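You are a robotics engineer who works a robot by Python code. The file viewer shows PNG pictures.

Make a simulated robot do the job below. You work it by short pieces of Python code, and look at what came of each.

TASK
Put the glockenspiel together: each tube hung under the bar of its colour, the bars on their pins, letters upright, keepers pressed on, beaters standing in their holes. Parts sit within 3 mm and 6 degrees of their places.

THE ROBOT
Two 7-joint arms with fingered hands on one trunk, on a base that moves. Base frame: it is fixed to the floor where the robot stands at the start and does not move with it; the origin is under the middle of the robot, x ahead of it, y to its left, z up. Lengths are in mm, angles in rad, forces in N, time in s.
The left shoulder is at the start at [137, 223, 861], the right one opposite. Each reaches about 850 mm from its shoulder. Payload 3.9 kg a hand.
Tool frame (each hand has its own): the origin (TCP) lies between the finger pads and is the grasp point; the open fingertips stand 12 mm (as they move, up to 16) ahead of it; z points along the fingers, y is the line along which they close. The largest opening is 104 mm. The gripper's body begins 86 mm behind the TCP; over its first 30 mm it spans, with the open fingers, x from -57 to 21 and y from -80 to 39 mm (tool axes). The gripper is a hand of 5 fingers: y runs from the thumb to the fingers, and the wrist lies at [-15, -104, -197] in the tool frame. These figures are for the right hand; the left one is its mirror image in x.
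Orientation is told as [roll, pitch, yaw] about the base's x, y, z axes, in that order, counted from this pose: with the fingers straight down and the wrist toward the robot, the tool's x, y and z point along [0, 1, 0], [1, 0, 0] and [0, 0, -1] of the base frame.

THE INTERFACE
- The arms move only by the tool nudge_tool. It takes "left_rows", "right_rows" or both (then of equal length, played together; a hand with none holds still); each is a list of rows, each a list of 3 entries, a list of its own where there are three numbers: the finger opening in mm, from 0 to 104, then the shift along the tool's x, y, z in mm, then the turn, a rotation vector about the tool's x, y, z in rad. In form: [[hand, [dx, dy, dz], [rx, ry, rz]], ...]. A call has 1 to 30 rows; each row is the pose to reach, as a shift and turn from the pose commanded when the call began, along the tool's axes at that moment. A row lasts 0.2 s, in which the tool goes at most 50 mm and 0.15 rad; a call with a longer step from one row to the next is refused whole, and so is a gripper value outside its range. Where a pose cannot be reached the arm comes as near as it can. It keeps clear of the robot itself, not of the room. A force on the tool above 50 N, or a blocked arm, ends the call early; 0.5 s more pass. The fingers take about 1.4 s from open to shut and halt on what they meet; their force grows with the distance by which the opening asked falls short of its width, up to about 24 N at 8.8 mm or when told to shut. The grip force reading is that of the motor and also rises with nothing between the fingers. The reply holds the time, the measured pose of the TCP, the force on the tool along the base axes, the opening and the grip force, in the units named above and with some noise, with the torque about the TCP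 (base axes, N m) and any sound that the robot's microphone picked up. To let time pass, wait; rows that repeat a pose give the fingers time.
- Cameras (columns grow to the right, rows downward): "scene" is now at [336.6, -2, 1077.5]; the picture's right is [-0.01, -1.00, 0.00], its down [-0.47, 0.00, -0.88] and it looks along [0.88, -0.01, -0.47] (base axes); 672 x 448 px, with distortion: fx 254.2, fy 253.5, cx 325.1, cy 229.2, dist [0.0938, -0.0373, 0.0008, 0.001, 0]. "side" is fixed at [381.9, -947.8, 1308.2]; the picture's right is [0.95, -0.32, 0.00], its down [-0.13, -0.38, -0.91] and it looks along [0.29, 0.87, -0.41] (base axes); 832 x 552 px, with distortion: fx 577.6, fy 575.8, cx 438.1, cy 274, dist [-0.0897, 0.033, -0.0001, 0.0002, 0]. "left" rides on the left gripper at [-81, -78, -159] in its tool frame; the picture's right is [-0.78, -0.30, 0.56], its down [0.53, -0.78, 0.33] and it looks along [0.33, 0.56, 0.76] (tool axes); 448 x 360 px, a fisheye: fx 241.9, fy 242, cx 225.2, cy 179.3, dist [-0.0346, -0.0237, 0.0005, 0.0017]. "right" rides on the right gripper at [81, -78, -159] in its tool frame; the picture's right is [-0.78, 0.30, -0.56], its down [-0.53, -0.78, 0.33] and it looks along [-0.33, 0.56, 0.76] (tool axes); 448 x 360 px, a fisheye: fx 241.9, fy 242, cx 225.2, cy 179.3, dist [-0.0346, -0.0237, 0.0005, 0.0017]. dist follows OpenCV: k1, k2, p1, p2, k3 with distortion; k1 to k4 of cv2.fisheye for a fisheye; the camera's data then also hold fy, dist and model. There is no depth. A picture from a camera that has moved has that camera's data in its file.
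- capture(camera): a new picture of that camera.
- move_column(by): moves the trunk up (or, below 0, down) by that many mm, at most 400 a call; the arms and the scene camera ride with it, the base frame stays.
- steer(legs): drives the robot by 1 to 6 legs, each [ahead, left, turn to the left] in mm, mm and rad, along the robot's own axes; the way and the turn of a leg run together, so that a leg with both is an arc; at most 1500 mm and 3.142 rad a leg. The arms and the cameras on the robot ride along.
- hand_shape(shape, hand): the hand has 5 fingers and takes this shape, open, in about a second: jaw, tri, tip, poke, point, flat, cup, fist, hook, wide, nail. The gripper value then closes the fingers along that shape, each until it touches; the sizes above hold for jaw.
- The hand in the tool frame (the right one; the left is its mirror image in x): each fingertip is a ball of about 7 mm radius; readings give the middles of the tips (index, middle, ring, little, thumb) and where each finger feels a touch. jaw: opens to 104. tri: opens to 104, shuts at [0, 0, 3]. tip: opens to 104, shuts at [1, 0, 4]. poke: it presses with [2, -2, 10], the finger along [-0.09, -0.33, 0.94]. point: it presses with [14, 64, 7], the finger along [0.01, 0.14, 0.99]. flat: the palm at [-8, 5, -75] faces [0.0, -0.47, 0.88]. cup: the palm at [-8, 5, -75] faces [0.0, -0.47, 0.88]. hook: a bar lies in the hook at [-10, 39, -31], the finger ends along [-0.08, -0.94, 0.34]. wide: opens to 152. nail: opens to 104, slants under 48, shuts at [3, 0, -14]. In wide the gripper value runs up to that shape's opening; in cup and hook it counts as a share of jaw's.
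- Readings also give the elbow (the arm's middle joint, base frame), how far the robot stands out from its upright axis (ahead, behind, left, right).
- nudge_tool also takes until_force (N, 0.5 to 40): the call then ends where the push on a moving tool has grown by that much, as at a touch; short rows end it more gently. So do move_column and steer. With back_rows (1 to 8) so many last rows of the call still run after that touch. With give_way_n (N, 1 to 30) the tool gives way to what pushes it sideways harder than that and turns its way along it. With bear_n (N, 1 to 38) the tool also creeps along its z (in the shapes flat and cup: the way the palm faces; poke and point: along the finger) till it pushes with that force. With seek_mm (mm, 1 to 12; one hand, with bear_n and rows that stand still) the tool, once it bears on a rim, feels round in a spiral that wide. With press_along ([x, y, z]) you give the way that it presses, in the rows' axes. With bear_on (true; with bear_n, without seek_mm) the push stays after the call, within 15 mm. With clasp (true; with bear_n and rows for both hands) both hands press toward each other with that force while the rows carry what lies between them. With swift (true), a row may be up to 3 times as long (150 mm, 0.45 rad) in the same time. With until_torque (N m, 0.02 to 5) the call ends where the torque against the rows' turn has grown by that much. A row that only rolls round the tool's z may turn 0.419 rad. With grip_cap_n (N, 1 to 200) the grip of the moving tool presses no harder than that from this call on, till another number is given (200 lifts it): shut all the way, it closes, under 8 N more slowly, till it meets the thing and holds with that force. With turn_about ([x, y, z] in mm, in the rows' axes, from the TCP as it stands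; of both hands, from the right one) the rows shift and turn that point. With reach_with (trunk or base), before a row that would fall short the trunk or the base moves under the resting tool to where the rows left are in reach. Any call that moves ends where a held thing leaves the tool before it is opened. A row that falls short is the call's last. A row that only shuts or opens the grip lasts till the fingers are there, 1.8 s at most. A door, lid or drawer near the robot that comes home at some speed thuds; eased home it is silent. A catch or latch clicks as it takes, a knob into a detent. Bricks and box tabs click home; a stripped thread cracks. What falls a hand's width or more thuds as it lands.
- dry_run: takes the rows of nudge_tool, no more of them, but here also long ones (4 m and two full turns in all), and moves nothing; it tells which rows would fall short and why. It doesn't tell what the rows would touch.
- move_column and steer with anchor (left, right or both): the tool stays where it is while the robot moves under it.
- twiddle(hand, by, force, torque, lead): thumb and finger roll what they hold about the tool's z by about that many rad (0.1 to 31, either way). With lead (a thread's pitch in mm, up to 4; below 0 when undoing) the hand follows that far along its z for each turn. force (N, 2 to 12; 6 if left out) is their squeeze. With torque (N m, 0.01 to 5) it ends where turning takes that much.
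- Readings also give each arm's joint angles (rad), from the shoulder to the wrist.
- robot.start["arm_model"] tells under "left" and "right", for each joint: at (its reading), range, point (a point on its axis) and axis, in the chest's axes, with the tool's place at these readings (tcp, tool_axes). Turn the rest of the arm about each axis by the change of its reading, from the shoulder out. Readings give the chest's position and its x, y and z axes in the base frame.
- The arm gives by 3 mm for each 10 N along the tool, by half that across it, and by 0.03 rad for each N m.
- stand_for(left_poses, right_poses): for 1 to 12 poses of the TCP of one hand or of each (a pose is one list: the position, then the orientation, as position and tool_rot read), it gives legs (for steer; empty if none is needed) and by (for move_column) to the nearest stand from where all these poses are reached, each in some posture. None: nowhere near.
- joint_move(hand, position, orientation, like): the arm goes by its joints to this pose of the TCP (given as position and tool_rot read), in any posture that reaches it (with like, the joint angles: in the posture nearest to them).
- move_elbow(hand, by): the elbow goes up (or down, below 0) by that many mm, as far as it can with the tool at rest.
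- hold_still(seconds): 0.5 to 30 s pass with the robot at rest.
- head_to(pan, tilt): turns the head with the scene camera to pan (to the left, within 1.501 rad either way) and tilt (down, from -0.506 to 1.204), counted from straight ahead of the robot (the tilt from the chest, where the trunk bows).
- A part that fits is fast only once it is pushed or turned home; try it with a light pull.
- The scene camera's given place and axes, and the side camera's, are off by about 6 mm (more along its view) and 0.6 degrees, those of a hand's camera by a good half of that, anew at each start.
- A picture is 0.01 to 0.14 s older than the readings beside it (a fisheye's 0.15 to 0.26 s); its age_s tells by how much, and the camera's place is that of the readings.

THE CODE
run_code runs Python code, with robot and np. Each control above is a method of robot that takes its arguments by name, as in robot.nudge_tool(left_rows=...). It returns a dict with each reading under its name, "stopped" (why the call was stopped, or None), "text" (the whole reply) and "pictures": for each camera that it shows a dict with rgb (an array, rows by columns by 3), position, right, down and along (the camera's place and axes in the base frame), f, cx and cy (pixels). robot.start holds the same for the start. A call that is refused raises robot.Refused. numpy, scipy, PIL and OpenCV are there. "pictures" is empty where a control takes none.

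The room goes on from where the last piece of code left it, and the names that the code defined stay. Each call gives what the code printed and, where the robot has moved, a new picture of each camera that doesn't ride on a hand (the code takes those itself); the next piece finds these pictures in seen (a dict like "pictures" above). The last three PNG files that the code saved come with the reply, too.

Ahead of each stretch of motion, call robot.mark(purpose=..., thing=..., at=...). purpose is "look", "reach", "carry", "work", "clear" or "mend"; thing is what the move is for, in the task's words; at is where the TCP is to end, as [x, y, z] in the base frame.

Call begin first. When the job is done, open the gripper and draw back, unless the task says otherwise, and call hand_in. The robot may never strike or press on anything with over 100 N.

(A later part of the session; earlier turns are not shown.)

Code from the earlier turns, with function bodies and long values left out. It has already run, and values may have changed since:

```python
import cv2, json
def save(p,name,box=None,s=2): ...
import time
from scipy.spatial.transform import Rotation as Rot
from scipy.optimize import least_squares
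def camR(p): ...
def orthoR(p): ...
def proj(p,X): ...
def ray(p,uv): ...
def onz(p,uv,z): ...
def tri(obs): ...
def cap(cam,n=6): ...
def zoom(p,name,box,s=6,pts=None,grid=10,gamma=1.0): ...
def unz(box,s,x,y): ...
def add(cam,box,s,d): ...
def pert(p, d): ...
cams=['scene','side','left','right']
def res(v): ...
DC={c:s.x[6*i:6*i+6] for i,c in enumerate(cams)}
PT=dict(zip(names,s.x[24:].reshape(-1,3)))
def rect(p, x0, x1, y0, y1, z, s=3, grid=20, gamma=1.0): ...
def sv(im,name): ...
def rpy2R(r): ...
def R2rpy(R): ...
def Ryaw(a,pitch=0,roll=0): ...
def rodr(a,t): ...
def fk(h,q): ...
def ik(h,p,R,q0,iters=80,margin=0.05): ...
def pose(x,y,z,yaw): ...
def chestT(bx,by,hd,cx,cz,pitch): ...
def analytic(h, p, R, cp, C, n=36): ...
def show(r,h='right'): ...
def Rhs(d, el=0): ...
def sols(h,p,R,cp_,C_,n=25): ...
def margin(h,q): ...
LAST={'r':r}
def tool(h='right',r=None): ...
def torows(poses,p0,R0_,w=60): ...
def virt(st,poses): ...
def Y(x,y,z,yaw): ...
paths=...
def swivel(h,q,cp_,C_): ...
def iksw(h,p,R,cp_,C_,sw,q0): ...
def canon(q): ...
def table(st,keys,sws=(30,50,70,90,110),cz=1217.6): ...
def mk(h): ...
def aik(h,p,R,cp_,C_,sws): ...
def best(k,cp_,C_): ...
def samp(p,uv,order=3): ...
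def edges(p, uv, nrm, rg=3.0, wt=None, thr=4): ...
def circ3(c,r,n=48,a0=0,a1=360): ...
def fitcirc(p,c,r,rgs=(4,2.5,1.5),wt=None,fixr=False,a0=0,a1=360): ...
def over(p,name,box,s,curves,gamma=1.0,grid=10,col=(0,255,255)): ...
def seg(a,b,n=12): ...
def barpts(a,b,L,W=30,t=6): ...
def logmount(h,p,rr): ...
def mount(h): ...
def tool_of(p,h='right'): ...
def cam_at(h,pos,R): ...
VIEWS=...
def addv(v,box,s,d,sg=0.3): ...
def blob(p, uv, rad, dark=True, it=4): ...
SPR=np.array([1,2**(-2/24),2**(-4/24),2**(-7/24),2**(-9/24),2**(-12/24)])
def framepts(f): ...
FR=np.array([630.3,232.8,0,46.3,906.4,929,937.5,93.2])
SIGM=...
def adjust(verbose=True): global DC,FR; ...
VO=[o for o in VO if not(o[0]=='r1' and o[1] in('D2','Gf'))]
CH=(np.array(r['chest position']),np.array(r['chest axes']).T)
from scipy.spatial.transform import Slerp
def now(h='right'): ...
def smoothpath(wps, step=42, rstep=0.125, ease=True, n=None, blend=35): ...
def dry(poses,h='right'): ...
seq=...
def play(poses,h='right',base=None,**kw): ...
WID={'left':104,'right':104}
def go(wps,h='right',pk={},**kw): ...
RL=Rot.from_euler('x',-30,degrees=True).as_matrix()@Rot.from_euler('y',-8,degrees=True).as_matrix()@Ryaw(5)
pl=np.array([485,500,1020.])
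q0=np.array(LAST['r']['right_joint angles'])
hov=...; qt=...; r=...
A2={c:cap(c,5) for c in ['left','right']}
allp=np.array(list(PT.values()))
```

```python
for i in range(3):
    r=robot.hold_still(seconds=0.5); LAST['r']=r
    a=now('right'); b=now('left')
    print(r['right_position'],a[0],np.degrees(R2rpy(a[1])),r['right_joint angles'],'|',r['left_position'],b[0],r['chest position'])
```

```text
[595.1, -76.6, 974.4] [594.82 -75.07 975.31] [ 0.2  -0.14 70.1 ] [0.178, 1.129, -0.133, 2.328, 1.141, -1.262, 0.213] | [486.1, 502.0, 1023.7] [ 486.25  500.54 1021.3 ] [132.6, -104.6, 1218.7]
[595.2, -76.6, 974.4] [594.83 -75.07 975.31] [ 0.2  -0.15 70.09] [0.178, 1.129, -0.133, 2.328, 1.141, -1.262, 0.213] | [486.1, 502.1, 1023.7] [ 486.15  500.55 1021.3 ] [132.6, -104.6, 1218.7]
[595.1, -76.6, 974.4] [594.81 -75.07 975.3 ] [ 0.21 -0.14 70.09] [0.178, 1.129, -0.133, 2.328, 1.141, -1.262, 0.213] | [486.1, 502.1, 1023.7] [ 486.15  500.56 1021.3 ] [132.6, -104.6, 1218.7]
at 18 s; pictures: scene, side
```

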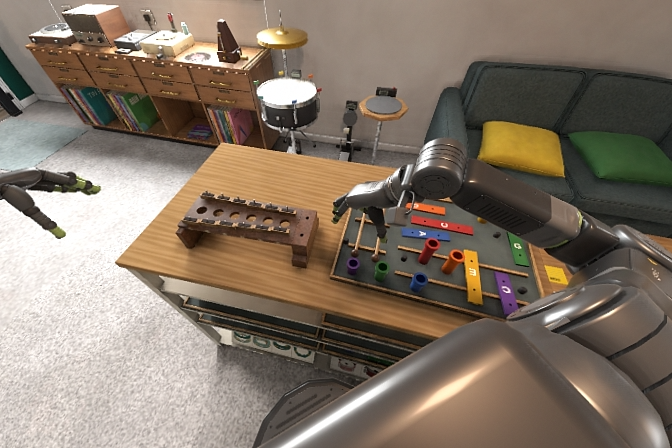

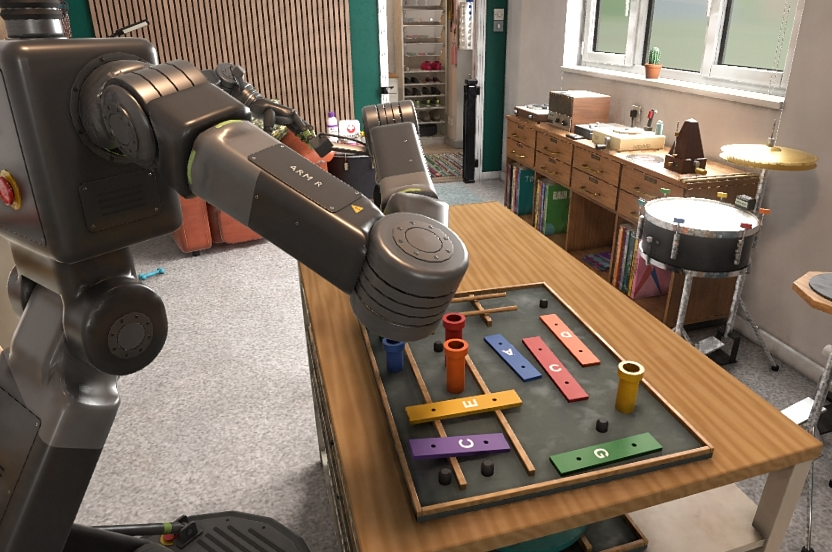

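```python
I3=np.eye(3)
def hit(pr,O,D):
    R=pr.get('R',I3); o=(O-pr['o'])@R; d=D@R; N=len(d); t=np.full(N,np.inf); lab=np.zeros(N,int); n=np.zeros((N,3))
    with np.errstate(all='ignore'):
        if pr['k']=='box':
            h=np.array(pr['h']); t1=(-h-o)/d; t2=(h-o)/d; tn=np.minimum(t1,t2); tx=np.maximum(t1,t2).min(1); a=tn.argmax(1); t0=tn.max(1)
            ok=(t0<tx)&(t0>0); t[ok]=t0[ok]; lab=2-a
            for (hx,hy,hr) in pr.get('holes',[]):
                oo=o[:2]-[hx,hy]; q=oo+d[:,:2]*t0[:,None]; ins=ok&(a==2)&((q**2).sum(1)<hr*hr)
                A=(d[:,:2]**2).sum(1);B=d[:,:2]@oo;Cc=oo@oo-hr*hr; tw=(-B+np.sqrt(B*B-A*Cc))/A
                t[ins]=np.where(tw[ins]<tx[ins],tw[ins],np.inf); lab[ins]=3; n[ins,:2]=-(oo+d[ins,:2]*tw[ins,None])/hr
        elif pr['k']=='cyl':
            ro,ri,z0,z1=pr['ro'],pr.get('ri',0),pr['z0'],pr['z1']; r1=pr.get('r1',ro); k=(r1-ro)/(z1-z0)
            for z,rr_ in((z1,r1),(z0,ro)):
                tt=(z-o[2])/d[:,2]; q=((o[:2]+d[:,:2]*tt[:,None])**2).sum(1); ok=(q<rr_**2)&(q>=ri*ri)&(tt>0)&(tt<t); t[ok]=tt[ok]; lab[ok]=0
            r0=ro+k*(o[2]-z0); A=(d[:,:2]**2).sum(1)-(k*d[:,2])**2;B=d[:,:2]@o[:2]-r0*k*d[:,2];Cc=o[:2]@o[:2]-r0*r0
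            for sg in((-1,) if k==0 else (-1,1)):
                tt=(-B+sg*np.sqrt(B*B-A*Cc))/A; z=o[2]+d[:,2]*tt; ok=(z>z0)&(z<z1)&(tt>0)&(tt<t); t[ok]=tt[ok]; lab[ok]=1; n[ok,:2]=(o[:2]+d[ok,:2]*tt[ok,None])/ro
            if ri>0:
                A=(d[:,:2]**2).sum(1);B=d[:,:2]@o[:2]; tt=(-B+np.sqrt(B*B-A*(o[:2]@o[:2]-ri*ri)))/A; z=o[2]+d[:,2]*tt; ok=(z>z0)&(z<z1)&(tt>0)&(tt<t); t[ok]=tt[ok]; lab[ok]=2; n[ok,:2]=-(o[:2]+d[ok,:2]*tt[ok,None])/ri
        elif pr['k']=='sph':
            B=d@o; tt=-B-np.sqrt(B*B-o@o+pr['r']**2); ok=tt>0; t[ok]=tt[ok]; n[ok]=(o+d[ok]*tt[ok,None])/pr['r']
    return t,lab,n
def brad(pr):
    if pr['k']=='box': return np.linalg.norm(pr['h'])
    if pr['k']=='sph': return pr['r']
    return np.hypot(max(pr['ro'],pr.get('r1',0)),max(abs(pr['z0']),abs(pr['z1'])))
def cast(p,prims,U,V):
    D=ray(p,np.stack([U.ravel(),V.ravel()],1)); O=p['position']; T=np.full(len(D),np.inf); L=np.zeros(len(D),int); Nn=np.zeros((len(D),3)); ids={'bg':0}
    dc=D.mean(0); dc/=np.linalg.norm(dc); half=np.arccos(np.clip((D@dc).min(),-1,1))
    for pr in prims:
        v=pr['o']-O; dist=np.linalg.norm(v); b=brad(pr)
        if b<dist and np.arccos(np.clip(v@dc/dist,-1,1))>half+np.arcsin(b/dist): continue
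        t,lab,n=hit(pr,O,D); ok=t<T
        if ok.any():
            base=ids.setdefault(pr['m'],len(ids)); T[ok]=t[ok]; L[ok]=base*4+lab[ok]; Nn[ok]=n[ok]
    return L.reshape(U.shape),Nn.reshape(U.shape+(3,)),T.reshape(U.shape),ids
BLUR={'right':0.95,'left':0.65,'scene':0.45,'side':0.45}
def basis(p,prims,box,sig,ss=3):
    m=3; us=box[0]-m+(np.arange((box[2]-box[0]+2*m)*ss)-(ss-1)/2)/ss; vs=box[1]-m+(np.arange((box[3]-box[1]+2*m)*ss)-(ss-1)/2)/ss
    U,V=np.meshgrid(us,vs); L,Nn,T,ids=cast(p,prims,U,V); Bs=[]
    def down(a):
        a=cv2.GaussianBlur(a.astype(np.float32),(0,0),sig*ss); return a[m*ss+ss//2:-m*ss:ss,m*ss+ss//2:-m*ss:ss]
    for l in np.unique(L):
        M=L==l; Bs.append(down(M))
        for k in range(3):
            if Nn[M][:,k].std()>0.05 and M.sum()>6*ss*ss: Bs.append(down(M*Nn[...,k]))
    return np.stack(Bs,-1)
from scipy.optimize import minimize
def inpoly(uv,box,grow=1.5):
    M=np.zeros((box[3]-box[1],box[2]-box[0]),np.uint8); cv2.fillConvexPoly(M,np.round((cv2.convexHull(uv.astype(np.float32))[:,0]-box[:2])*16).astype(np.int32),1,shift=4)
    return cv2.distanceTransform(1-M,cv2.DIST_L2,3)<=grow
def regress(Bm,I,w=None):
    if w is not None: Bw=Bm*w[:,None]
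    else: Bw=Bm
    Cf=np.linalg.solve(Bw.T@Bm+1e-3*np.eye(Bm.shape[1]),Bw.T@I); return Bm@Cf
def match(p,cam,prims,hull,rg=3,grow=2.5,mask=None,keep=False):
    uv=proj(p,hull); H,W=p['rgb'].shape[:2]
    box=np.r_[np.floor(uv.min(0)-grow-1),np.ceil(uv.max(0)+grow+2)].astype(int)
    if box[0]<0 or box[1]<0 or box[2]>W or box[3]>H: return None
    B=basis(p,prims,box,BLUR[cam]); M=inpoly(uv,box,grow)
    if mask is not None:
        M2=M&~mask[box[1]:box[3],box[0]:box[2]]
        if M2.sum()<0.6*M.sum(): return None
        M=M2
    V,U=np.nonzero(M); G=np.stack([U+box[0],V+box[1]],1).astype(float); Bm=B[M].astype(float)
    Bm=np.hstack([Bm,(G-G.mean(0))/10]); Pm=np.linalg.solve(Bm.T@Bm+1e-3*np.eye(Bm.shape[1]),Bm.T)
    def cost(s):
        I=samp(p,G+s); e=I-Bm@(Pm@I); return (e**2).sum()/((I-I.mean(0))**2).sum()
    g=np.arange(-rg,rg+.01,1.0); s0=min(((a,b) for a in g for b in g),key=lambda s:cost(np.array(s)))
    s=minimize(cost,s0,method='Nelder-Mead',options=dict(xatol=0.01,fatol=1e-5,initial_simplex=np.array(s0)+np.array([[0,0],[.5,0],[0,.5]])))
    if keep:
        I=samp(p,G+s.x); a=np.zeros(M.shape+(3,)); b=a.copy(); a[M]=I; b[M]=Bm@(Pm@I); return s.x,s.fun,np.clip(np.hstack([a,b]),0,255).astype(np.uint8)
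    return s.x,s.fun
DIM=dict(rh=12.9,dt=8.,railw=13.,railh=13.,padl=31.,padw=9.5,padh=2.5,rp=2.0,hn=23.3,hf=32.,rb=4.7,bx=30.,by=-171.3)
def Rz(a): return Rot.from_euler('z',a).as_matrix()
def frame_prims(f=None,D=None):
    f=FR if f is None else f; D=D or DIM; x0,y0,yaw,pit,zd=f[:5]; sp=f[7]; R=Rz(yaw); o=np.array([x0,y0,zd]); W=lambda *a:o+R@np.array(a,float); P=[]
    P.append(dict(k='box',m='deck',o=W(0,-25,-D['dt']/2),R=R,h=(61,167,D['dt']/2),holes=[(0,25+pit*(2.5-i),D['rh']) for i in range(6)]+[(s*D['bx'],25+D['by'],D['rb']) for s in(-1,1)]))
    P.append(dict(k='box',m='block',o=W(0,D['by'],-D['dt']-30),R=R,h=(61,19,30)))
    P.append(dict(k='box',m='block',o=W(0,137,-D['dt']-37),R=R,h=(61,5,37)))
    for i in range(6):
        for s,hp in((-1,D['hn']),(1,D['hf'])):
            x=s*sp*SPR[i]/2;y=pit*(2.5-i)
            P.append(dict(k='box',m='rail',o=W(x,y,D['railh']/2),R=R,h=(D['railw']/2,pit/2,D['railh']/2)))
            P.append(dict(k='box',m='pad',o=W(x,y,D['railh']+D['padh']/2),R=R,h=(D['padw']/2,D['padl']/2,D['padh']/2)))
            P.append(dict(k='cyl',m='pin',o=W(x,y,0),ro=D['rp'],z0=D['railh'],z1=hp-D['rp'])); P.append(dict(k='sph',m='tip',o=W(x,y,hp-D['rp']),r=D['rp']))
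    return P
def frame_feats(f=None,D=None):
    f=FR if f is None else f; D=D or DIM; x0,y0,yaw,pit,zd=f[:5]; sp=f[7]; R=Rz(yaw); o=np.array([x0,y0,zd]); F={}
    for i in range(6):
        c=o+R@[0,pit*(2.5-i),0]; F['h%d'%(i+1)]=(c,circ3(c,D['rh']+0.5,16))
        for s,nm,hp in((-1,'n',D['hn']),(1,'f',D['hf'])):
            c=o+R@[s*sp*SPR[i]/2,pit*(2.5-i),D['railh']+D['padh']]
            F['%s%d'%(nm,i+1)]=(c,np.array([c+R@[a*D['railw']/2*.8,b*(D['padl']/2+2),0] for a in(-1,1) for b in(-1,1)]+[c+[0,0,hp-D['railh']-D['padh']-2]]))
    for s,nm in((-1,'bhN'),(1,'bhF')):
        c=o+R@[s*D['bx'],D['by'],0]; F[nm]=(c,circ3(c,D['rb']+1,12))
    return F
def sheet(ims,name,s=5,W=1340):
    ims=[cv2.resize(i,None,fx=s,fy=s,interpolation=cv2.INTER_NEAREST) for i in ims]; rows=[[]];w=0
    for i in ims:
        if w+i.shape[1]>W and rows[-1]: rows.append([]);w=0
        rows[-1].append(i); w+=i.shape[1]+6
    out=np.zeros((sum(max(i.shape[0] for i in r)+6 for r in rows),W,3),np.uint8);y=0
    for r in rows:
        x=0
        for i in r: i=i[:,:W-x]; out[y:y+i.shape[0],x:x+i.shape[1]]=i; x+=i.shape[1]+6
        y+=max(i.shape[0] for i in r)+6
    sv(out,name)
VIEWS['l2']=('left',A2['left']);VIEWS['r2']=('right',A2['right'])
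def cv(v):
    c,p=VIEWS[v]; samp(p,np.zeros((1,2))); return c,pert(p,DC[c]+DV.get(v,0))
DV={}
ims=[];t=time.time()
for v,ks in [('s0',['n5','n6','f2','f5','h2']),('l1',['n3','f3','h3']),('l2',['n1','n2','f1','f2','h1']),('r2',['n6','f6','h6','bhN'])]:
    c,p=cv(v); FF=frame_feats(); PR=frame_prims()
    for k in ks:
        m=match(p,c,PR,FF[k][1],keep=True); print(v,k,m[0],round(m[1],3)); ims.append(m[2])
print(time.time()-t); sheet(ims,'a.png',5)
```

```text
s0 n5 [-0.32  0.13] 0.134
s0 n6 [-0.29  0.04] 0.182
s0 f2 [-0.16  0.36] 0.35
s0 f5 [-0.18  0.33] 0.1
s0 h2 [-0.13 -0.02] 0.079
l1 n3 [-0.49  0.17] 0.125
l1 f3 [-0.33 -0.26] 0.084
l1 h3 [-0.06 -0.19] 0.072
l2 n1 [-0.52 -0.53] 0.114
l2 n2 [-0.46 -0.77] 0.102
l2 f1 [-0.61 -0.65] 0.041
l2 f2 [-0.66 -0.61] 0.041
l2 h1 [-1.18 -0.5 ] 0.037
r2 n6 [ 1.41 -0.98] 0.06
r2 f6 [ 1.07 -0.71] 0.012
r2 h6 [ 1.5  -0.28] 0.031
r2 bhN [ 0.9  -0.11] 0.013
0.8422579765319824
at 18 s; pictures: a.png
```

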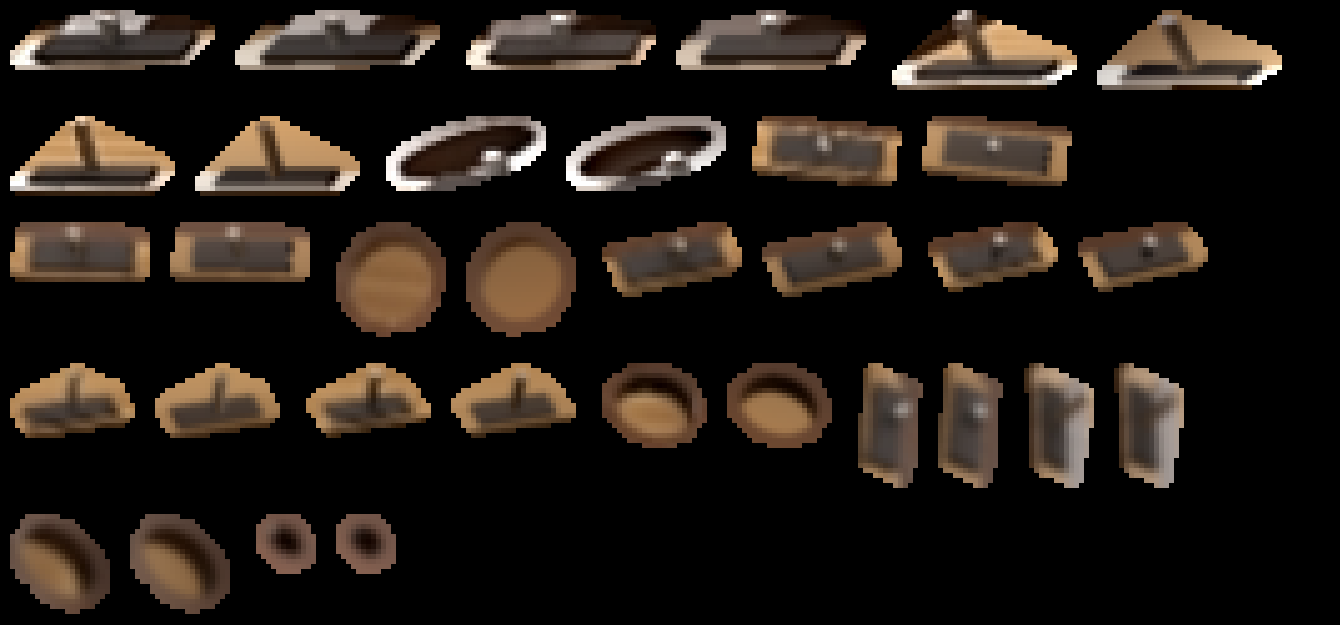

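```python
cal=[('s0',['n4','n5','n6','f3','f4','f5','f6','h2','h5','bhN','bhF']),('l1',['n2','n4','f2','f4','h3','h4','h5']),('l0',['n6','f6','h5','h6','bhN','bhF']),('l2',['n1','n2','f1','f2','f3','h1','h2']),('r2',['n6','f6','f5','h6','h5','bhN'])]
CV={v:cv(v) for v,_ in cal}
def dimcost(D,kinds):
    FF=frame_feats(D=DIM); PR=frame_prims(D=D); tot=[]
    for v,ks in cal:
        c,p=CV[v]
        for k in ks:
            if k[0] in kinds: tot.append(np.log(match(p,c,PR,FF[k][1],rg=1)[1]))
    return np.mean(tot)
t=time.time()
for rep in range(2):
  for key,st,kinds in [('rh',.4,'h'),('dt',1.2,'h'),('rb',.4,'b'),('railw',1,'nf'),('padl',1,'nf'),('padw',.7,'nf'),('padh',.6,'nf'),('rp',.3,'nf'),('hn',.8,'n'),('hf',.8,'f')]:
    xs=DIM[key]+st*np.array([-1.5,-.75,0,.75,1.5]); ys=[dimcost({**DIM,key:x},kinds) for x in xs]; a=np.polyfit(xs,ys,2)
    DIM[key]=float(np.clip(-a[1]/2/a[0],xs[0],xs[-1])) if a[0]>0 else float(xs[np.argmin(ys)])
  print({k:round(v,2) for k,v in DIM.items()},time.time()-t)
```

```text
{'rh': 13.38, 'dt': 8.5, 'railw': 12.44, 'railh': 13.0, 'padl': 32.5, 'padw': 9.58, 'padh': 2.25, 'rp': 2.45, 'hn': 24.17, 'hf': 33.2, 'rb': 4.67, 'bx': 30.0, 'by': -171.3} 25.04310417175293
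{'rh': 13.34, 'dt': 8.52, 'railw': 12.1, 'railh': 13.0, 'padl': 33.38, 'padw': 9.73, 'padh': 2.09, 'rp': 2.44, 'hn': 25.37, 'hf': 32.72, 'rb': 4.68, 'bx': 30.0, 'by': -171.3} 52.787219762802124
at 18 s; pictures: none, as the robot has not moved
```

```python
TUBE={'tP':40.,'tB':47.8,'tG':54.,'tY':64.,'tO':71.5,'tR':81.}
BARS={'R':('R2','R1',0),'D':('D1','D2',1),'E':('Ef','En',2),'G':('Gn','Gf',3),'A':('A1','A2',4),'P':('Pf','Pn',5)}  # (bottom-of-letter hole, top-of-letter hole, place)
BD=dict(W=30.,T=5.,rh=3.0,k=1/0.552)
def tube_prims(c,L,R=I3,m='t'): return [dict(k='cyl',m=m+'c',o=np.array(c,float),R=R,ro=16.1,ri=10.8,z0=-10,z1=0),dict(k='cyl',m=m+'b',o=np.array(c,float),R=R,ro=12,ri=10.8,z0=-L,z1=-10)]
def bar_frame(a,b):
    u=(b-a)/np.linalg.norm(b-a);v=np.cross([0,0,1],u);v/=np.linalg.norm(v); return (a+b)/2,np.stack([u,v,np.cross(u,v)],1)
def bar_prims(c,R,i,m='bar'):
    s=FR[7]*SPR[i]; return [dict(k='box',m=m,o=c-R[:,2]*BD['T']/2,R=R,h=(s*BD['k']/2,BD['W']/2,BD['T']/2),holes=[(s/2,0,BD['rh']),(-s/2,0,BD['rh'])])]
def keeper_prims(c,R=I3,m='k'):  # c: middle of the keeper
    return [dict(k='cyl',m=m,o=np.array(c,float),R=R,ro=KD['r'],z0=-KD['h']/2,z1=KD['h']/2-KD['c']),dict(k='cyl',m=m+'t',o=np.array(c,float),R=R,ro=KD['r'],r1=KD['rt'],z0=KD['h']/2-KD['c'],z1=KD['h']/2)]
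KD=dict(r=7.2,h=13.5,c=3.,rt=5.)
ONTRAY=set(TUBE)|set(BARS)|{'k%d'%i for i in range(1,7)}
PLACED=[]   # extra prims on the frame
def world_feats():
    F={}; PR=frame_prims()+PLACED
    for k,(c,h) in frame_feats().items(): F[k]=(c,h,PR)
    TP=sum([tube_prims(PT[k],TUBE[k],m=k) for k in TUBE if k in ONTRAY],[])
    for k in TUBE:
        if k in ONTRAY: F[k]=(PT[k],circ3(PT[k],15,16),TP)
    for b,(k1,k2,i) in BARS.items():
        if b in ONTRAY:
            pr=bar_prims(*bar_frame(PT[k1],PT[k2]),i)+TP
            for k in(k1,k2): F[k]=(PT[k],circ3(PT[k],4,12),pr)
    for i in range(1,7):
        k='k%d'%i
        if k in ONTRAY: F[k]=(PT[k],np.vstack([circ3(PT[k]+[0,0,z],7,12) for z in(-6.7,5)]),keeper_prims(PT[k]))
    return F
def measure(v,keys=None,rg=2,thr=0.2,mask=None,skip=(),verbose=False,maxsh=None):
    global VO
    c,p=cv(v); F=world_feats(); VO=[o for o in VO if not(o[0]==v and (keys is None or o[1] in keys) and o[1] in F)]; out={}
    for k,(a,hull,pr) in F.items():
        if (keys is not None and k not in keys) or k in skip: continue
        d=a-p['position']
        if d@p['along']<0.55*np.linalg.norm(d): continue
        m=match(p,c,pr,hull,rg=rg,mask=mask)
        if m is None: continue
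        if m[1]<thr and np.abs(m[0]).max()<(maxsh or rg+.3):
            VO.append([v,k,proj(p,a)[0]+m[0],0.12+1.5*m[1]+(0.15 if k[0]=='k' else 0)]); out[k]=m
    if verbose: print(v,' '.join('%s(%.1f,%.1f|%.2f)'%(k,*m[0],m[1]) for k,m in out.items()))
    return out
def framepts(f):
    o={k:v[0] for k,v in frame_feats(f,{**DIM,'railh':f[5]-DIM['padh'],'by':f[6]}).items()}; return o
FR[5]=15.1; FR[6]=-171.3
VO=[o for o in VO if o[1][:2] not in('np','fp') and o[1] not in('fFR','fNR')]
for k in list(PT):
    if k[:2] in('np','fp') or k in('fFR','fNR','cNL','cFL'): PT.pop(k)
PT.update(framepts(FR))
from scipy.sparse import lil_matrix
def adjust(verbose=True,sv_=0.7,sr_=0.001):
    global FR,DC,DV
    fk_=set(framepts(FR)); free=sorted({o[1] for o in VO if o[1] not in fk_}); ix={k:i for i,k in enumerate(free)}
    byv={}
    for o in VO: byv.setdefault(o[0],[]).append(o)
    vs=list(byv); nv=len(vs); X0=np.array([PT[k] for k in free]); sg=np.concatenate([SIGM[c] for c in cams]+[[sv_]*3+[sr_]*3]*nv)
    UV={v:np.array([o[2] for o in byv[v]]) for v in vs}; SG={v:np.array([o[3] for o in byv[v]])[:,None] for v in vs}
    n0=24+6*nv; FR0=FR.copy()
    def f(x,split=False):
        P=framepts(x[n0:n0+8]); X=x[n0+8:].reshape(-1,3); out=[x[:n0]/sg,(x[n0:]-np.r_[FR0,X0.ravel()])/30]; sp={}
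        for j,v in enumerate(vs):
            c,p=VIEWS[v]; q=pert(p,x[6*cams.index(c):6*cams.index(c)+6]+x[24+6*j:30+6*j])
            e=proj(q,[P[o[1]] if o[1] in P else X[ix[o[1]]] for o in byv[v]])-UV[v]; sp[v]=e
            e=e/SG[v]; out.append((np.sign(e)*np.sqrt(2*1.5**2*np.log1p(e*e/1.5**2/2)+0)).ravel())
        return sp if split else np.concatenate(out)
    x=np.r_[np.concatenate([DC[c] for c in cams]+[DV.get(v,np.zeros(6)) for v in vs]),FR,X0.ravel()]
    N=len(x); Sp=lil_matrix((N+2*len(VO),N),dtype=int); Sp.setdiag(1); row=N
    for j,v in enumerate(vs):
        ci=cams.index(VIEWS[v][0])
        for o in byv[v]:
            Sp[row:row+2,6*ci:6*ci+6]=1; Sp[row:row+2,24+6*j:30+6*j]=1
            if o[1] in ix: Sp[row:row+2,n0+8+3*ix[o[1]]:n0+11+3*ix[o[1]]]=1
            else: Sp[row:row+2,n0:n0+8]=1
            row+=2
    from scipy.optimize._numdiff import approx_derivative,group_columns
    grp=group_columns(Sp); jac=lambda x:approx_derivative(f,x,method='2-point',abs_step=1e-6,sparsity=(Sp,grp)).toarray()
    s=least_squares(f,x,jac=jac,x_scale='jac',max_nfev=40); x=s.x
    DC={c:x[6*i:6*i+6] for i,c in enumerate(cams)}; DV.update({v:x[24+6*j:30+6*j] for j,v in enumerate(vs)}); FR=x[n0:n0+8]; DIM['railh']=FR[5]-DIM['padh']; DIM['by']=FR[6]
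    PT.update(framepts(FR)); PT.update(dict(zip(free,x[n0+8:].reshape(-1,3))))
    if verbose:
        for c in cams: print(c,DC[c][:3],np.degrees(DC[c][3:]))
        print('frame x,y,yaw,pitch,zdeck,pad,by,sp',np.round(FR,4).tolist())
        print(' '.join('%s[%d %.2f dv %s]'%(v,len(e),np.sqrt((e**2).mean()),DV[v][:3].round(1)) for v,e in list(f(x,True).items())[-12:]))
t=time.time()
for v in VIEWS: measure(v,verbose=v in('r2','l2'),maxsh=2.2,thr=0.16)
print(time.time()-t); adjust()
for v in VIEWS: measure(v,rg=1,maxsh=0.9,thr=0.16)
adjust(); print(time.time()-t)
for k in ['tP','tB','tG','tY','tO','tR','D1','En','bhN','k1','k3']: print(k,PT[k])
```

```text
l2 h1(-1.2,-0.5|0.04) n1(-0.7,-0.5|0.04) f1(-0.8,-0.6|0.04) h2(-0.9,-0.4|0.05) n2(-0.4,-0.6|0.04) f2(-0.8,-0.6|0.04) h3(-0.6,-0.4|0.02) n3(-0.4,-0.4|0.05) f3(-0.5,-0.5|0.03) h4(-0.7,-0.5|0.03) n4(-0.4,-0.3|0.08) f4(-0.4,-0.5|0.03) h5(-0.3,-0.2|0.03) n5(0.2,-0.4|0.05) f5(0.1,-0.4|0.04) h6(-0.1,-0.2|0.03) n6(0.4,-0.3|0.05) f6(0.3,-0.3|0.12) bhN(0.2,-0.3|0.05) bhF(-0.4,-0.7|0.06) D2(-0.6,-2.1|0.02) k1(-0.2,-0.3|0.14)
r2 h1(1.5,-0.5|0.03) n1(1.5,-1.2|0.02) f1(1.5,-0.5|0.01) h2(1.7,-0.3|0.05) n2(0.6,-0.3|0.05) f2(1.2,-1.2|0.05) h3(1.7,-0.8|0.03) n3(1.2,-1.4|0.05) f3(1.4,-1.1|0.01) h4(1.5,-0.5|0.03) n4(1.1,-1.3|0.04) f4(1.3,-1.2|0.02) h5(1.2,-0.5|0.02) n5(1.1,-1.4|0.02) f5(1.5,-1.0|0.03) h6(1.5,-0.2|0.03) n6(1.0,-1.2|0.04) f6(1.1,-0.7|0.01) bhN(0.9,-0.1|0.01) bhF(1.6,0.1|0.02) tP(0.4,0.1|0.09) tG(0.1,0.7|0.14) D1(0.4,0.4|0.03) A1(0.1,-0.2|0.01) k1(1.2,0.5|0.02) k3(0.7,0.5|0.02)
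9.953858137130737
scene [ 1.09  1.09 -6.98] [-0.25 -0.23  0.29]
side [1.23 0.97 5.46] [-0.15  0.1   0.15]
left [-1.17  0.16  2.53] [-0.07 -0.25 -0.11]
right [ 0.31  5.38 -1.11] [-0.05  0.1   0.03]
frame x,y,yaw,pitch,zdeck,pad,by,sp [630.1082, 237.4559, 0.0074, 46.9012, 903.367, 15.3519, -171.9584, 93.4427]
s0[40 0.19 dv [-0.3  0.2 -0.3]] d0[44 0.16 dv [0.  0.  0.1]] l0[25 0.30 dv [-0.2  0.7  0.5]] r0[31 0.49 dv [ 0.9 -0.2 -1. ]] s1[40 0.13 dv [ 0.3 -0.2  0.2]] l1[17 0.17 dv [-0.4 -0.7 -0.6]] r1[33 0.37 dv [-0.3  0.   0.1]] l2[22 0.38 dv [ 0.5 -0.   0.1]] r2[26 0.30 dv [-0.5  0.6  0.8]]
scene [ 0.81  1.65 -7.03] [-0.22 -0.2   0.33]
side [1.29 1.12 5.51] [-0.17  0.09  0.19]
left [-0.75  0.92  2.6 ] [ 0.02 -0.3  -0.14]
right [-0.04  5.22 -0.94] [-0.1   0.1   0.06]
frame x,y,yaw,pitch,zdeck,pad,by,sp [630.1866, 237.5512, 0.0062, 46.8861, 902.9915, 15.3153, -172.0127, 93.4612]
s0[39 0.21 dv [-0.4  0.2 -0.1]] d0[44 0.15 dv [0.  0.  0.1]] l0[24 0.20 dv [-0.3  0.7  0.5]] r0[28 0.32 dv [ 0.7 -0.  -0.9]] s1[41 0.15 dv [ 0.5 -0.2  0. ]] l1[17 0.18 dv [-0.5 -0.8 -0.6]] r1[31 0.30 dv [-0.2  0.   0.1]] l2[24 0.21 dv [0.7 0.1 0.2]] r2[26 0.30 dv [-0.5  0.4  0.8]]
18.68144965171814
tP [566.42 -75.43 868.31]
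tB [ 553.12 -235.56  876.3 ]
tG [ 562.7  -146.43  882.15]
tY [ 819.97 -430.24  891.89]
tO [ 620.4  -314.3   900.45]
tR [ 638.18 -257.54  909.15]
D1 [ 842.12 -202.08  832.67]
En [ 570.75 -367.56  842.46]
bhN [601.25  65.36 902.99]
k1 [ 858.85 -126.67  833.74]
k3 [ 631.57 -207.02  834.71]
at 18 s; pictures: none, as the robot has not moved
```

```python
def sphc(p,c,r,n=24):
    d=c-p['position'];d/=np.linalg.norm(d);a=np.cross(d,[0.3,0.5,1]);a/=np.linalg.norm(a);b=np.cross(d,a);t=np.linspace(0,2*np.pi,n,endpoint=False)[:,None]
    return c+r*(np.cos(t)*a+np.sin(t)*b)
p=pert(A2['right'],DC['right']); pp,RR=tool_of(A2['right'])
tips=np.array(LAST['r']['right_fingertips'])
i1=over(p,None,(170,130,290,310),5,[sphc(p,pp+RR@t,7) for t in tips[[0,1,4]]],gamma=0.7)
i2=over(A2['right'],None,(170,130,290,310),5,[sphc(A2['right'],pp+RR@t,7) for t in tips[[0,1,4]]],gamma=0.7)
sv(np.hstack([i1,i2]),'a.png')
seq=[]
for k,hk,yp,yh,L in [('tP','h6',65,80,40),('tB','h5',90,62,48),('tG','h4',75,62,54),('tY','h3',30,62,64),('tO','h2',62,62,72),('tR','h1',62,62,81)]:
    a=PT[k];b=PT[hk]
    seq+=[Y(a[0]+10,a[1],940,yp),Y(a[0],a[1],a[2]-3,yp),Y(a[0]+25,a[1]+10,950+L,yp),Y(b[0],b[1],950+L,yh),Y(b[0],b[1],910,yh),Y(b[0],b[1],970,yh)]
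for s_ in (seq[:18],seq[:6]+seq[18:30],seq[:6]+seq[30:]): print(dry(s_).split('\n')[0])
for k in ['E','Cp','Cr','G']: print(k,dry(paths[k]).split('\n')[0])
```

```text
every row is in reach
every row is in reach
every row is in reach
E right hand would fall short: row 3 (row 3: joint 4 at its end (1 is at the shoulder); short by 206.0 mm and 0.663 rad; another posture of the arm reaches the last pose; with reach_with the robot looks for a place from which the rows are in reach)
Cp right hand would fall short: row 3, 4, 5, 6, 7, 8 (row 3: joint 4 at its end (1 is at the shoulder); short by 303.0 mm and 1.082 rad; another posture of the arm reaches the last pose; with reach_with the robot looks for a place from which the rows are in reach)
Cr every row is in reach
G every row is in reach
at 18 s; pictures: scene, side, a.png
```

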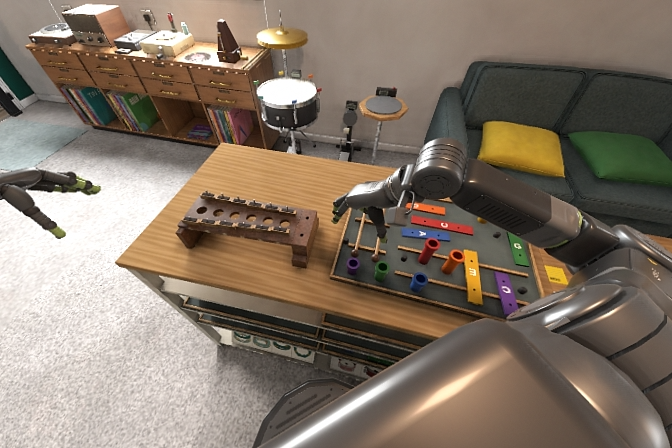

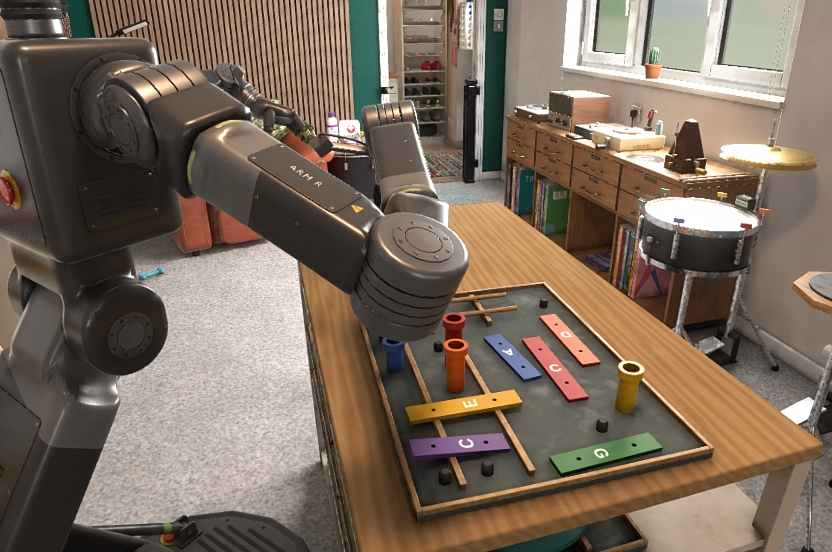

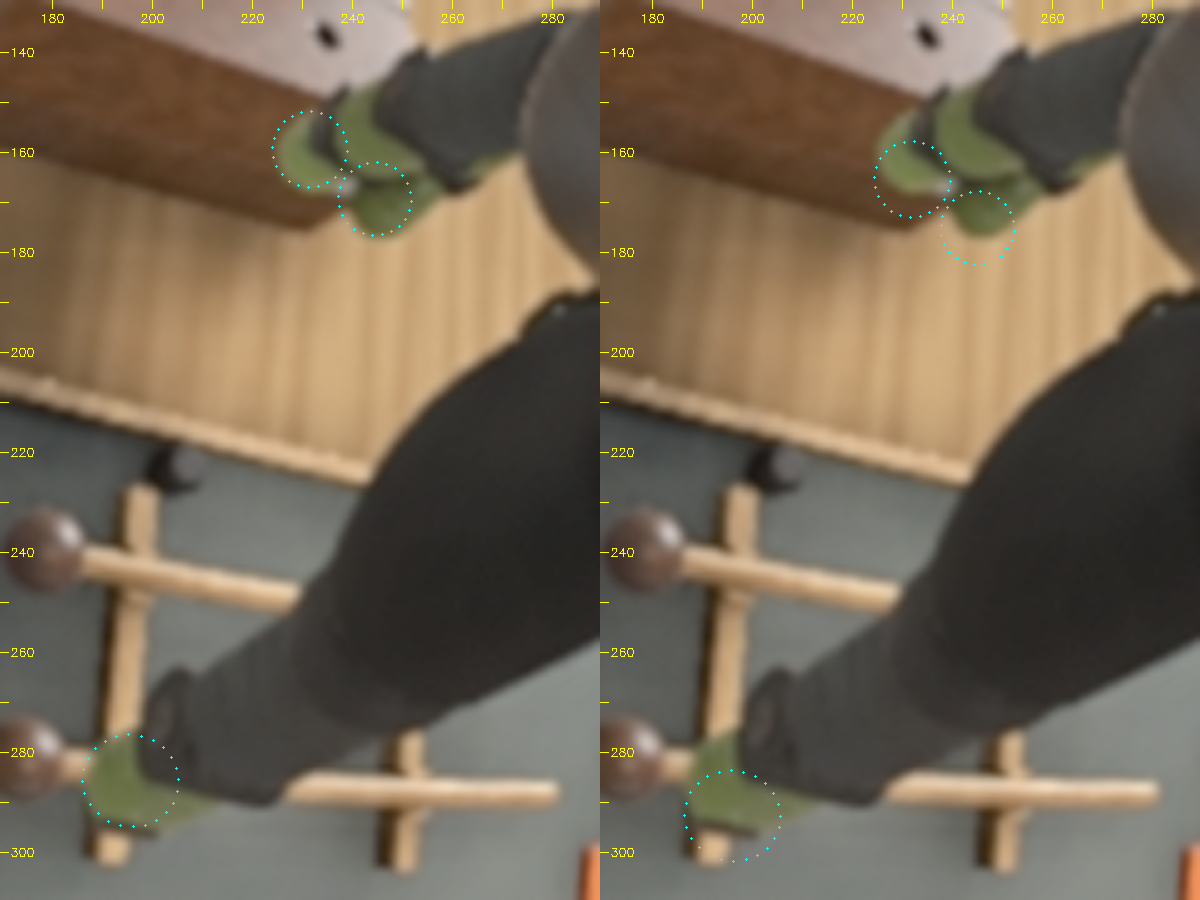

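```python
WID['right']=102
a=PT['tP'].copy(); robot.mark(purpose='reach',thing='purple tube',at=a.round(1).tolist())
r=go([(a+[2,0,42],Ryaw(64),52),(a,Ryaw(64),50)],pk=dict(step=30))
print(r['right_fingertips'])
def snap(v,cam='right',n=3):
    VIEWS[v]=(cam,cap(cam,n)); return cv(v)[1]
p=snap('r3'); pp,RR=tool_of(VIEWS['r3'][1])
over(p,'a.png',(130,110,330,310),5,[circ3(a,16,36),circ3(a,10.8,24)]+[sphc(p,pp+RR@t,7) for t in np.array(r['right_fingertips'])[[0,1,4]]],gamma=0.7)
```

```text
t 19.5 stop None | at [566.4 -74.  867.1] err [-0.   1.5 -1.2] [-0.3 -0.1  0.1] | F [0.2, -0.4, 2.3] w 35.6 gf 0.1 | q [-0.08  0.99 -0.26  2.32  0.72 -1.11  0.32] elb [ 468. -468. 1036.]
    ['right_touch: [-, -, -, -, [0.6, -18.7, -1.6]]', "right joints allow a turn about the tool's z of: [1.745, -3.84]"]
[[8.1, 20.9, 2.5], [-9.0, 20.3, 1.3], [-24.9, -7.1, -57.5], [-36.8, -8.4, -65.6], [2.1, -13.3, 0.8]]
at 20 s; pictures: scene, side, a.png
```

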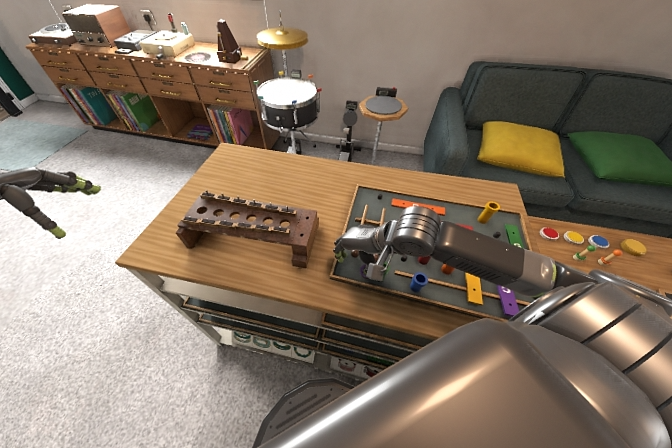

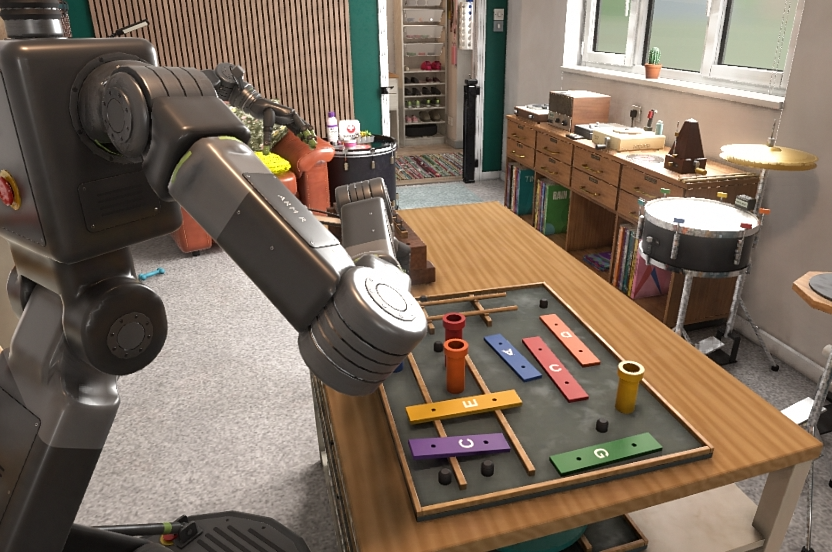

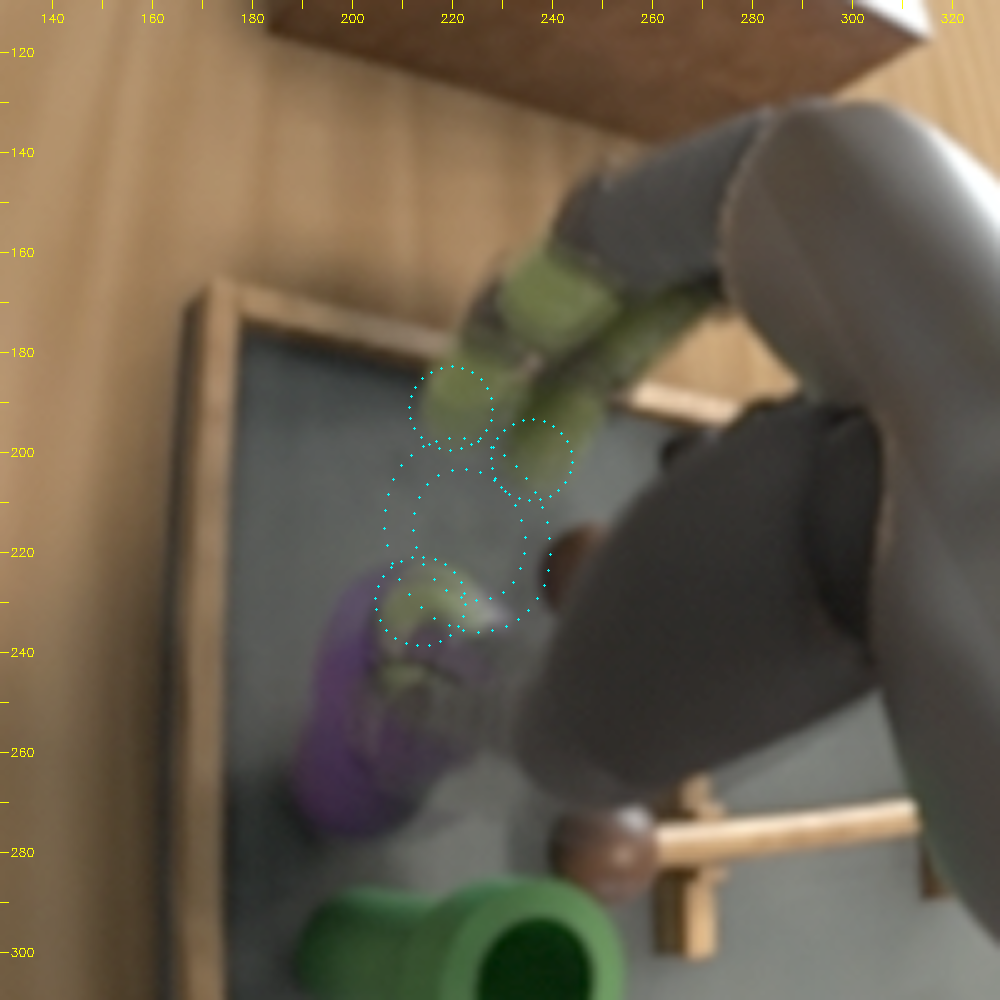

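```python
r=robot.hold_still(seconds=0.5); LAST['r']=r; print(r['text'])
p=snap('r3'); pp,RR=tool_of(VIEWS['r3'][1]); print(pp)
over(p,'a.png',(130,130,330,350),5,[circ3(a,16,36)]+[sphc(p,pp+RR@t,7) for t in np.array(r['right_fingertips'])[[0,1,4]]],gamma=0.7)
s_=cap('scene',2); zoom(s_,'b.png',(320,210,440,310),8)
```

```text
clock: 21.2
left_position: [486.1, 502.2, 1022.0]
left_tool_rot: [-0.536, -0.077, 0.145]
left_force: [-0.1, 0.1, -0.6]
left_mean force: [-0.01, 0.17, -0.08]
left_moment: [0.02, -0.05, 0.02]
left_grip_width: 103.7
left_grip_force: 0.1
left_shape: jaw
left_fingertips: [[-6.2, 57.4, 3.5], [10.4, 59.4, 3.7], [27.9, 60.8, 0.5], [43.0, 57.5, -19.0], [0.2, -59.1, 2.0]]
left_joint angles: [1.358, 0.679, -1.164, 0.775, 2.046, -1.194, -0.435]
left_elbow: [117.2, 405.8, 1166.9]
right_position: [566.2, -76.7, 867.2]
right_tool_rot: [-0.006, 0.0, 1.118]
right_force: [-0.7, 0.0, -0.2]
right_mean force: [-0.23, -0.01, 0.23]
right_moment: [-0.01, -0.03, -0.03]
right_grip_width: 50.5
right_grip_force: 0.1
right_shape: tri
right_fingertips: [[9.5, 31.9, 3.9], [-9.4, 31.5, 3.2], [-24.5, -7.3, -55.9], [-37.6, -7.6, -61.7], [-0.6, -32.8, 3.4]]
right_joint angles: [-0.086, 0.993, -0.255, 2.321, 0.714, -1.1, 0.321]
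right_elbow: [468.6, -472.0, 1032.2]
trunk travel left (down, up): [-333.0, 59.0]
robot x, y, heading: [153.7, -92.1, 0.66]
stands out: [708.0, 347.0, 488.0, 575.0]
chest position: [132.6, -103.8, 1218.3]
chest axes: [[0.7906, 0.6122, -0.0147], [-0.6123, 0.7907, 0.0], [0.0117, 0.009, 0.9999]]
head pan, tilt: [-0.452, 0.88]
[565.67 -74.93 866.3 ]
at 21 s; pictures: scene, side, a.png, b.png
```

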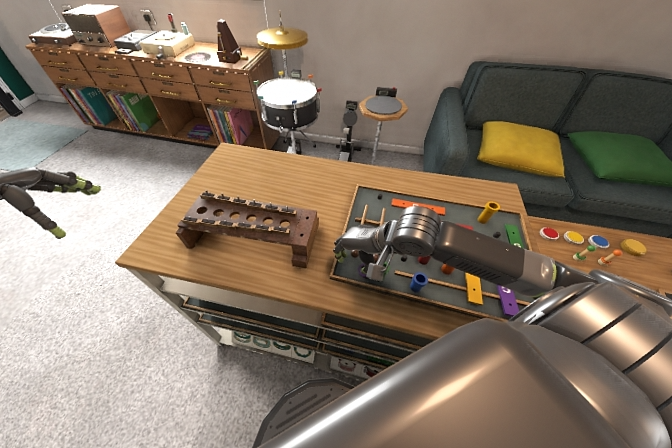

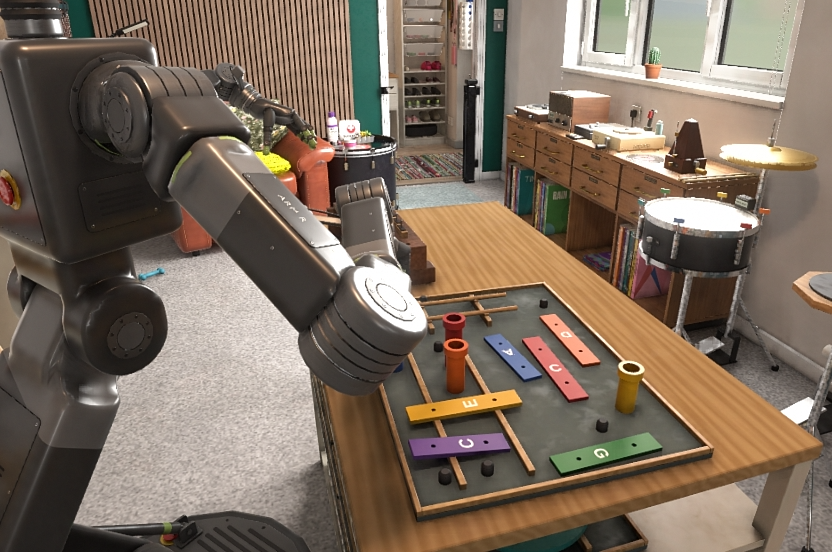

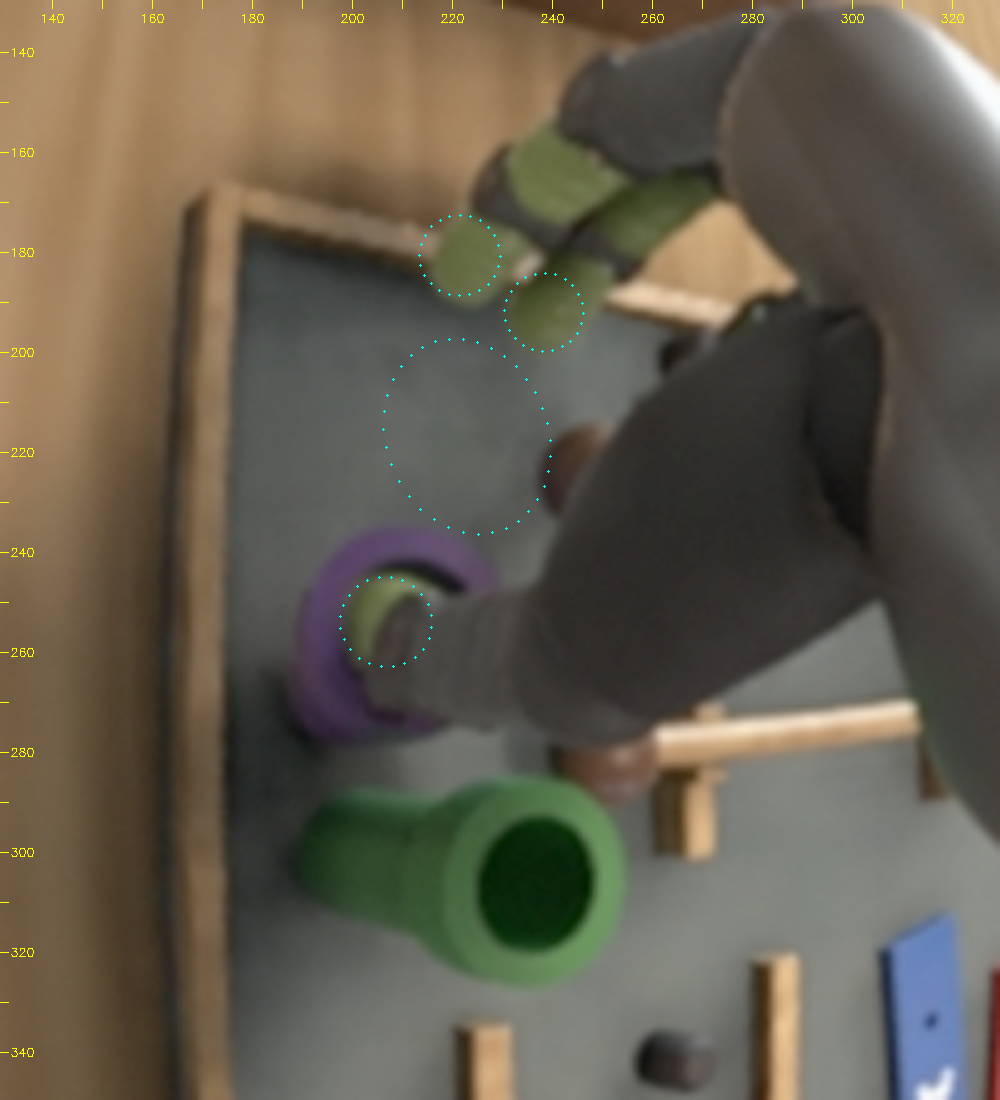

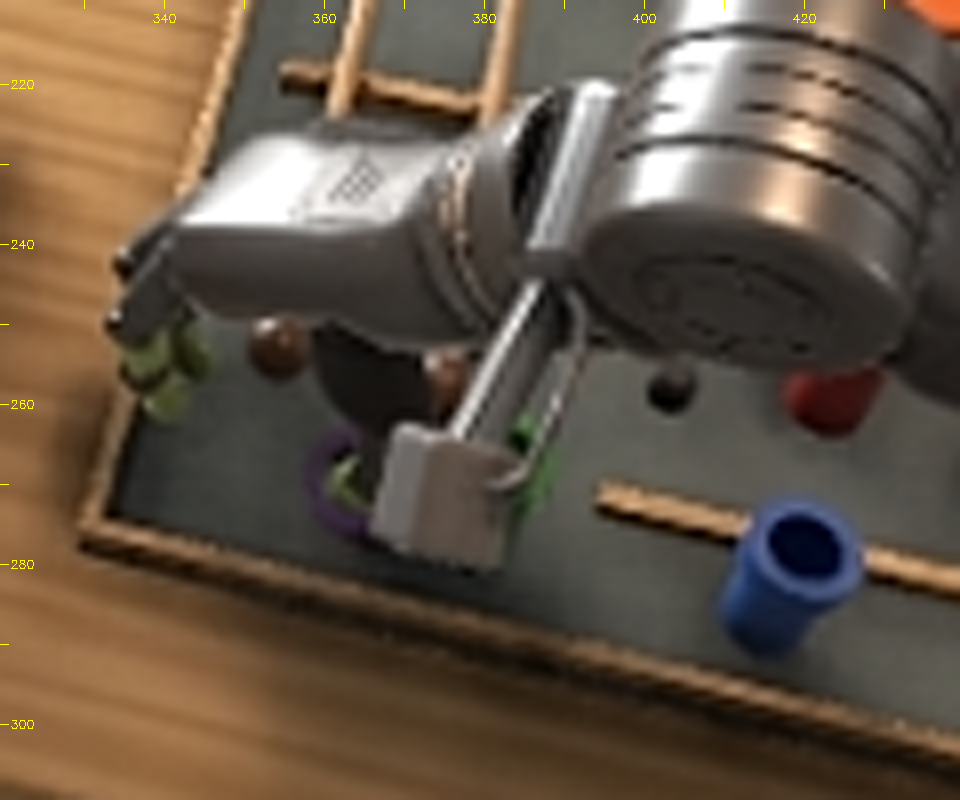

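```python
b=now(); robot.mark(purpose='mend',thing='purple tube',at=(b[0]+[0,0,28]).round(1).tolist())
print([round(x[2],1) for x in smoothpath([(np.array([594.8,-75.07,975.3]),Ryaw(70),102),(a+[2,0,42],Ryaw(64),52),(a,Ryaw(64),50)],step=30)])
r=play([(b[0]+[0,0,z],b[1],50) for z in (4,10,18,28)],base=b); print(r['right_fingertips'])
p=snap('r3'); pp,RR=tool_of(VIEWS['r3'][1]); print(pp)
over(p,'a.png',(130,130,330,350),5,[circ3(a,16,36)]+[sphc(p,pp+RR@t,7) for t in np.array(r['right_fingertips'])[[0,1,4]]],gamma=0.7)
```

```text
[96.0, 82.0, 62.0, 51.3, 50.4, 50.0]
t 22.6 stop None | at [566.3 -75.5 894.6] err [ 0.6 -0.6  0.3] [0.09 0.05 0.07] | F [0.0, -0.3, -0.5] w 50.5 gf 0.1 | q [-0.05  1.03 -0.22  2.37  0.78 -1.16  0.35] elb [ 479. -471. 1047.]
    ["right joints allow a turn about the tool's z of: [1.571, -3.84]"]
[[9.5, 31.9, 3.9], [-9.4, 31.5, 3.2], [-24.5, -7.3, -55.9], [-37.6, -7.6, -61.7], [-0.6, -32.8, 3.4]]
[566.28 -75.53 894.56]
at 23 s; pictures: scene, side, a.png
```

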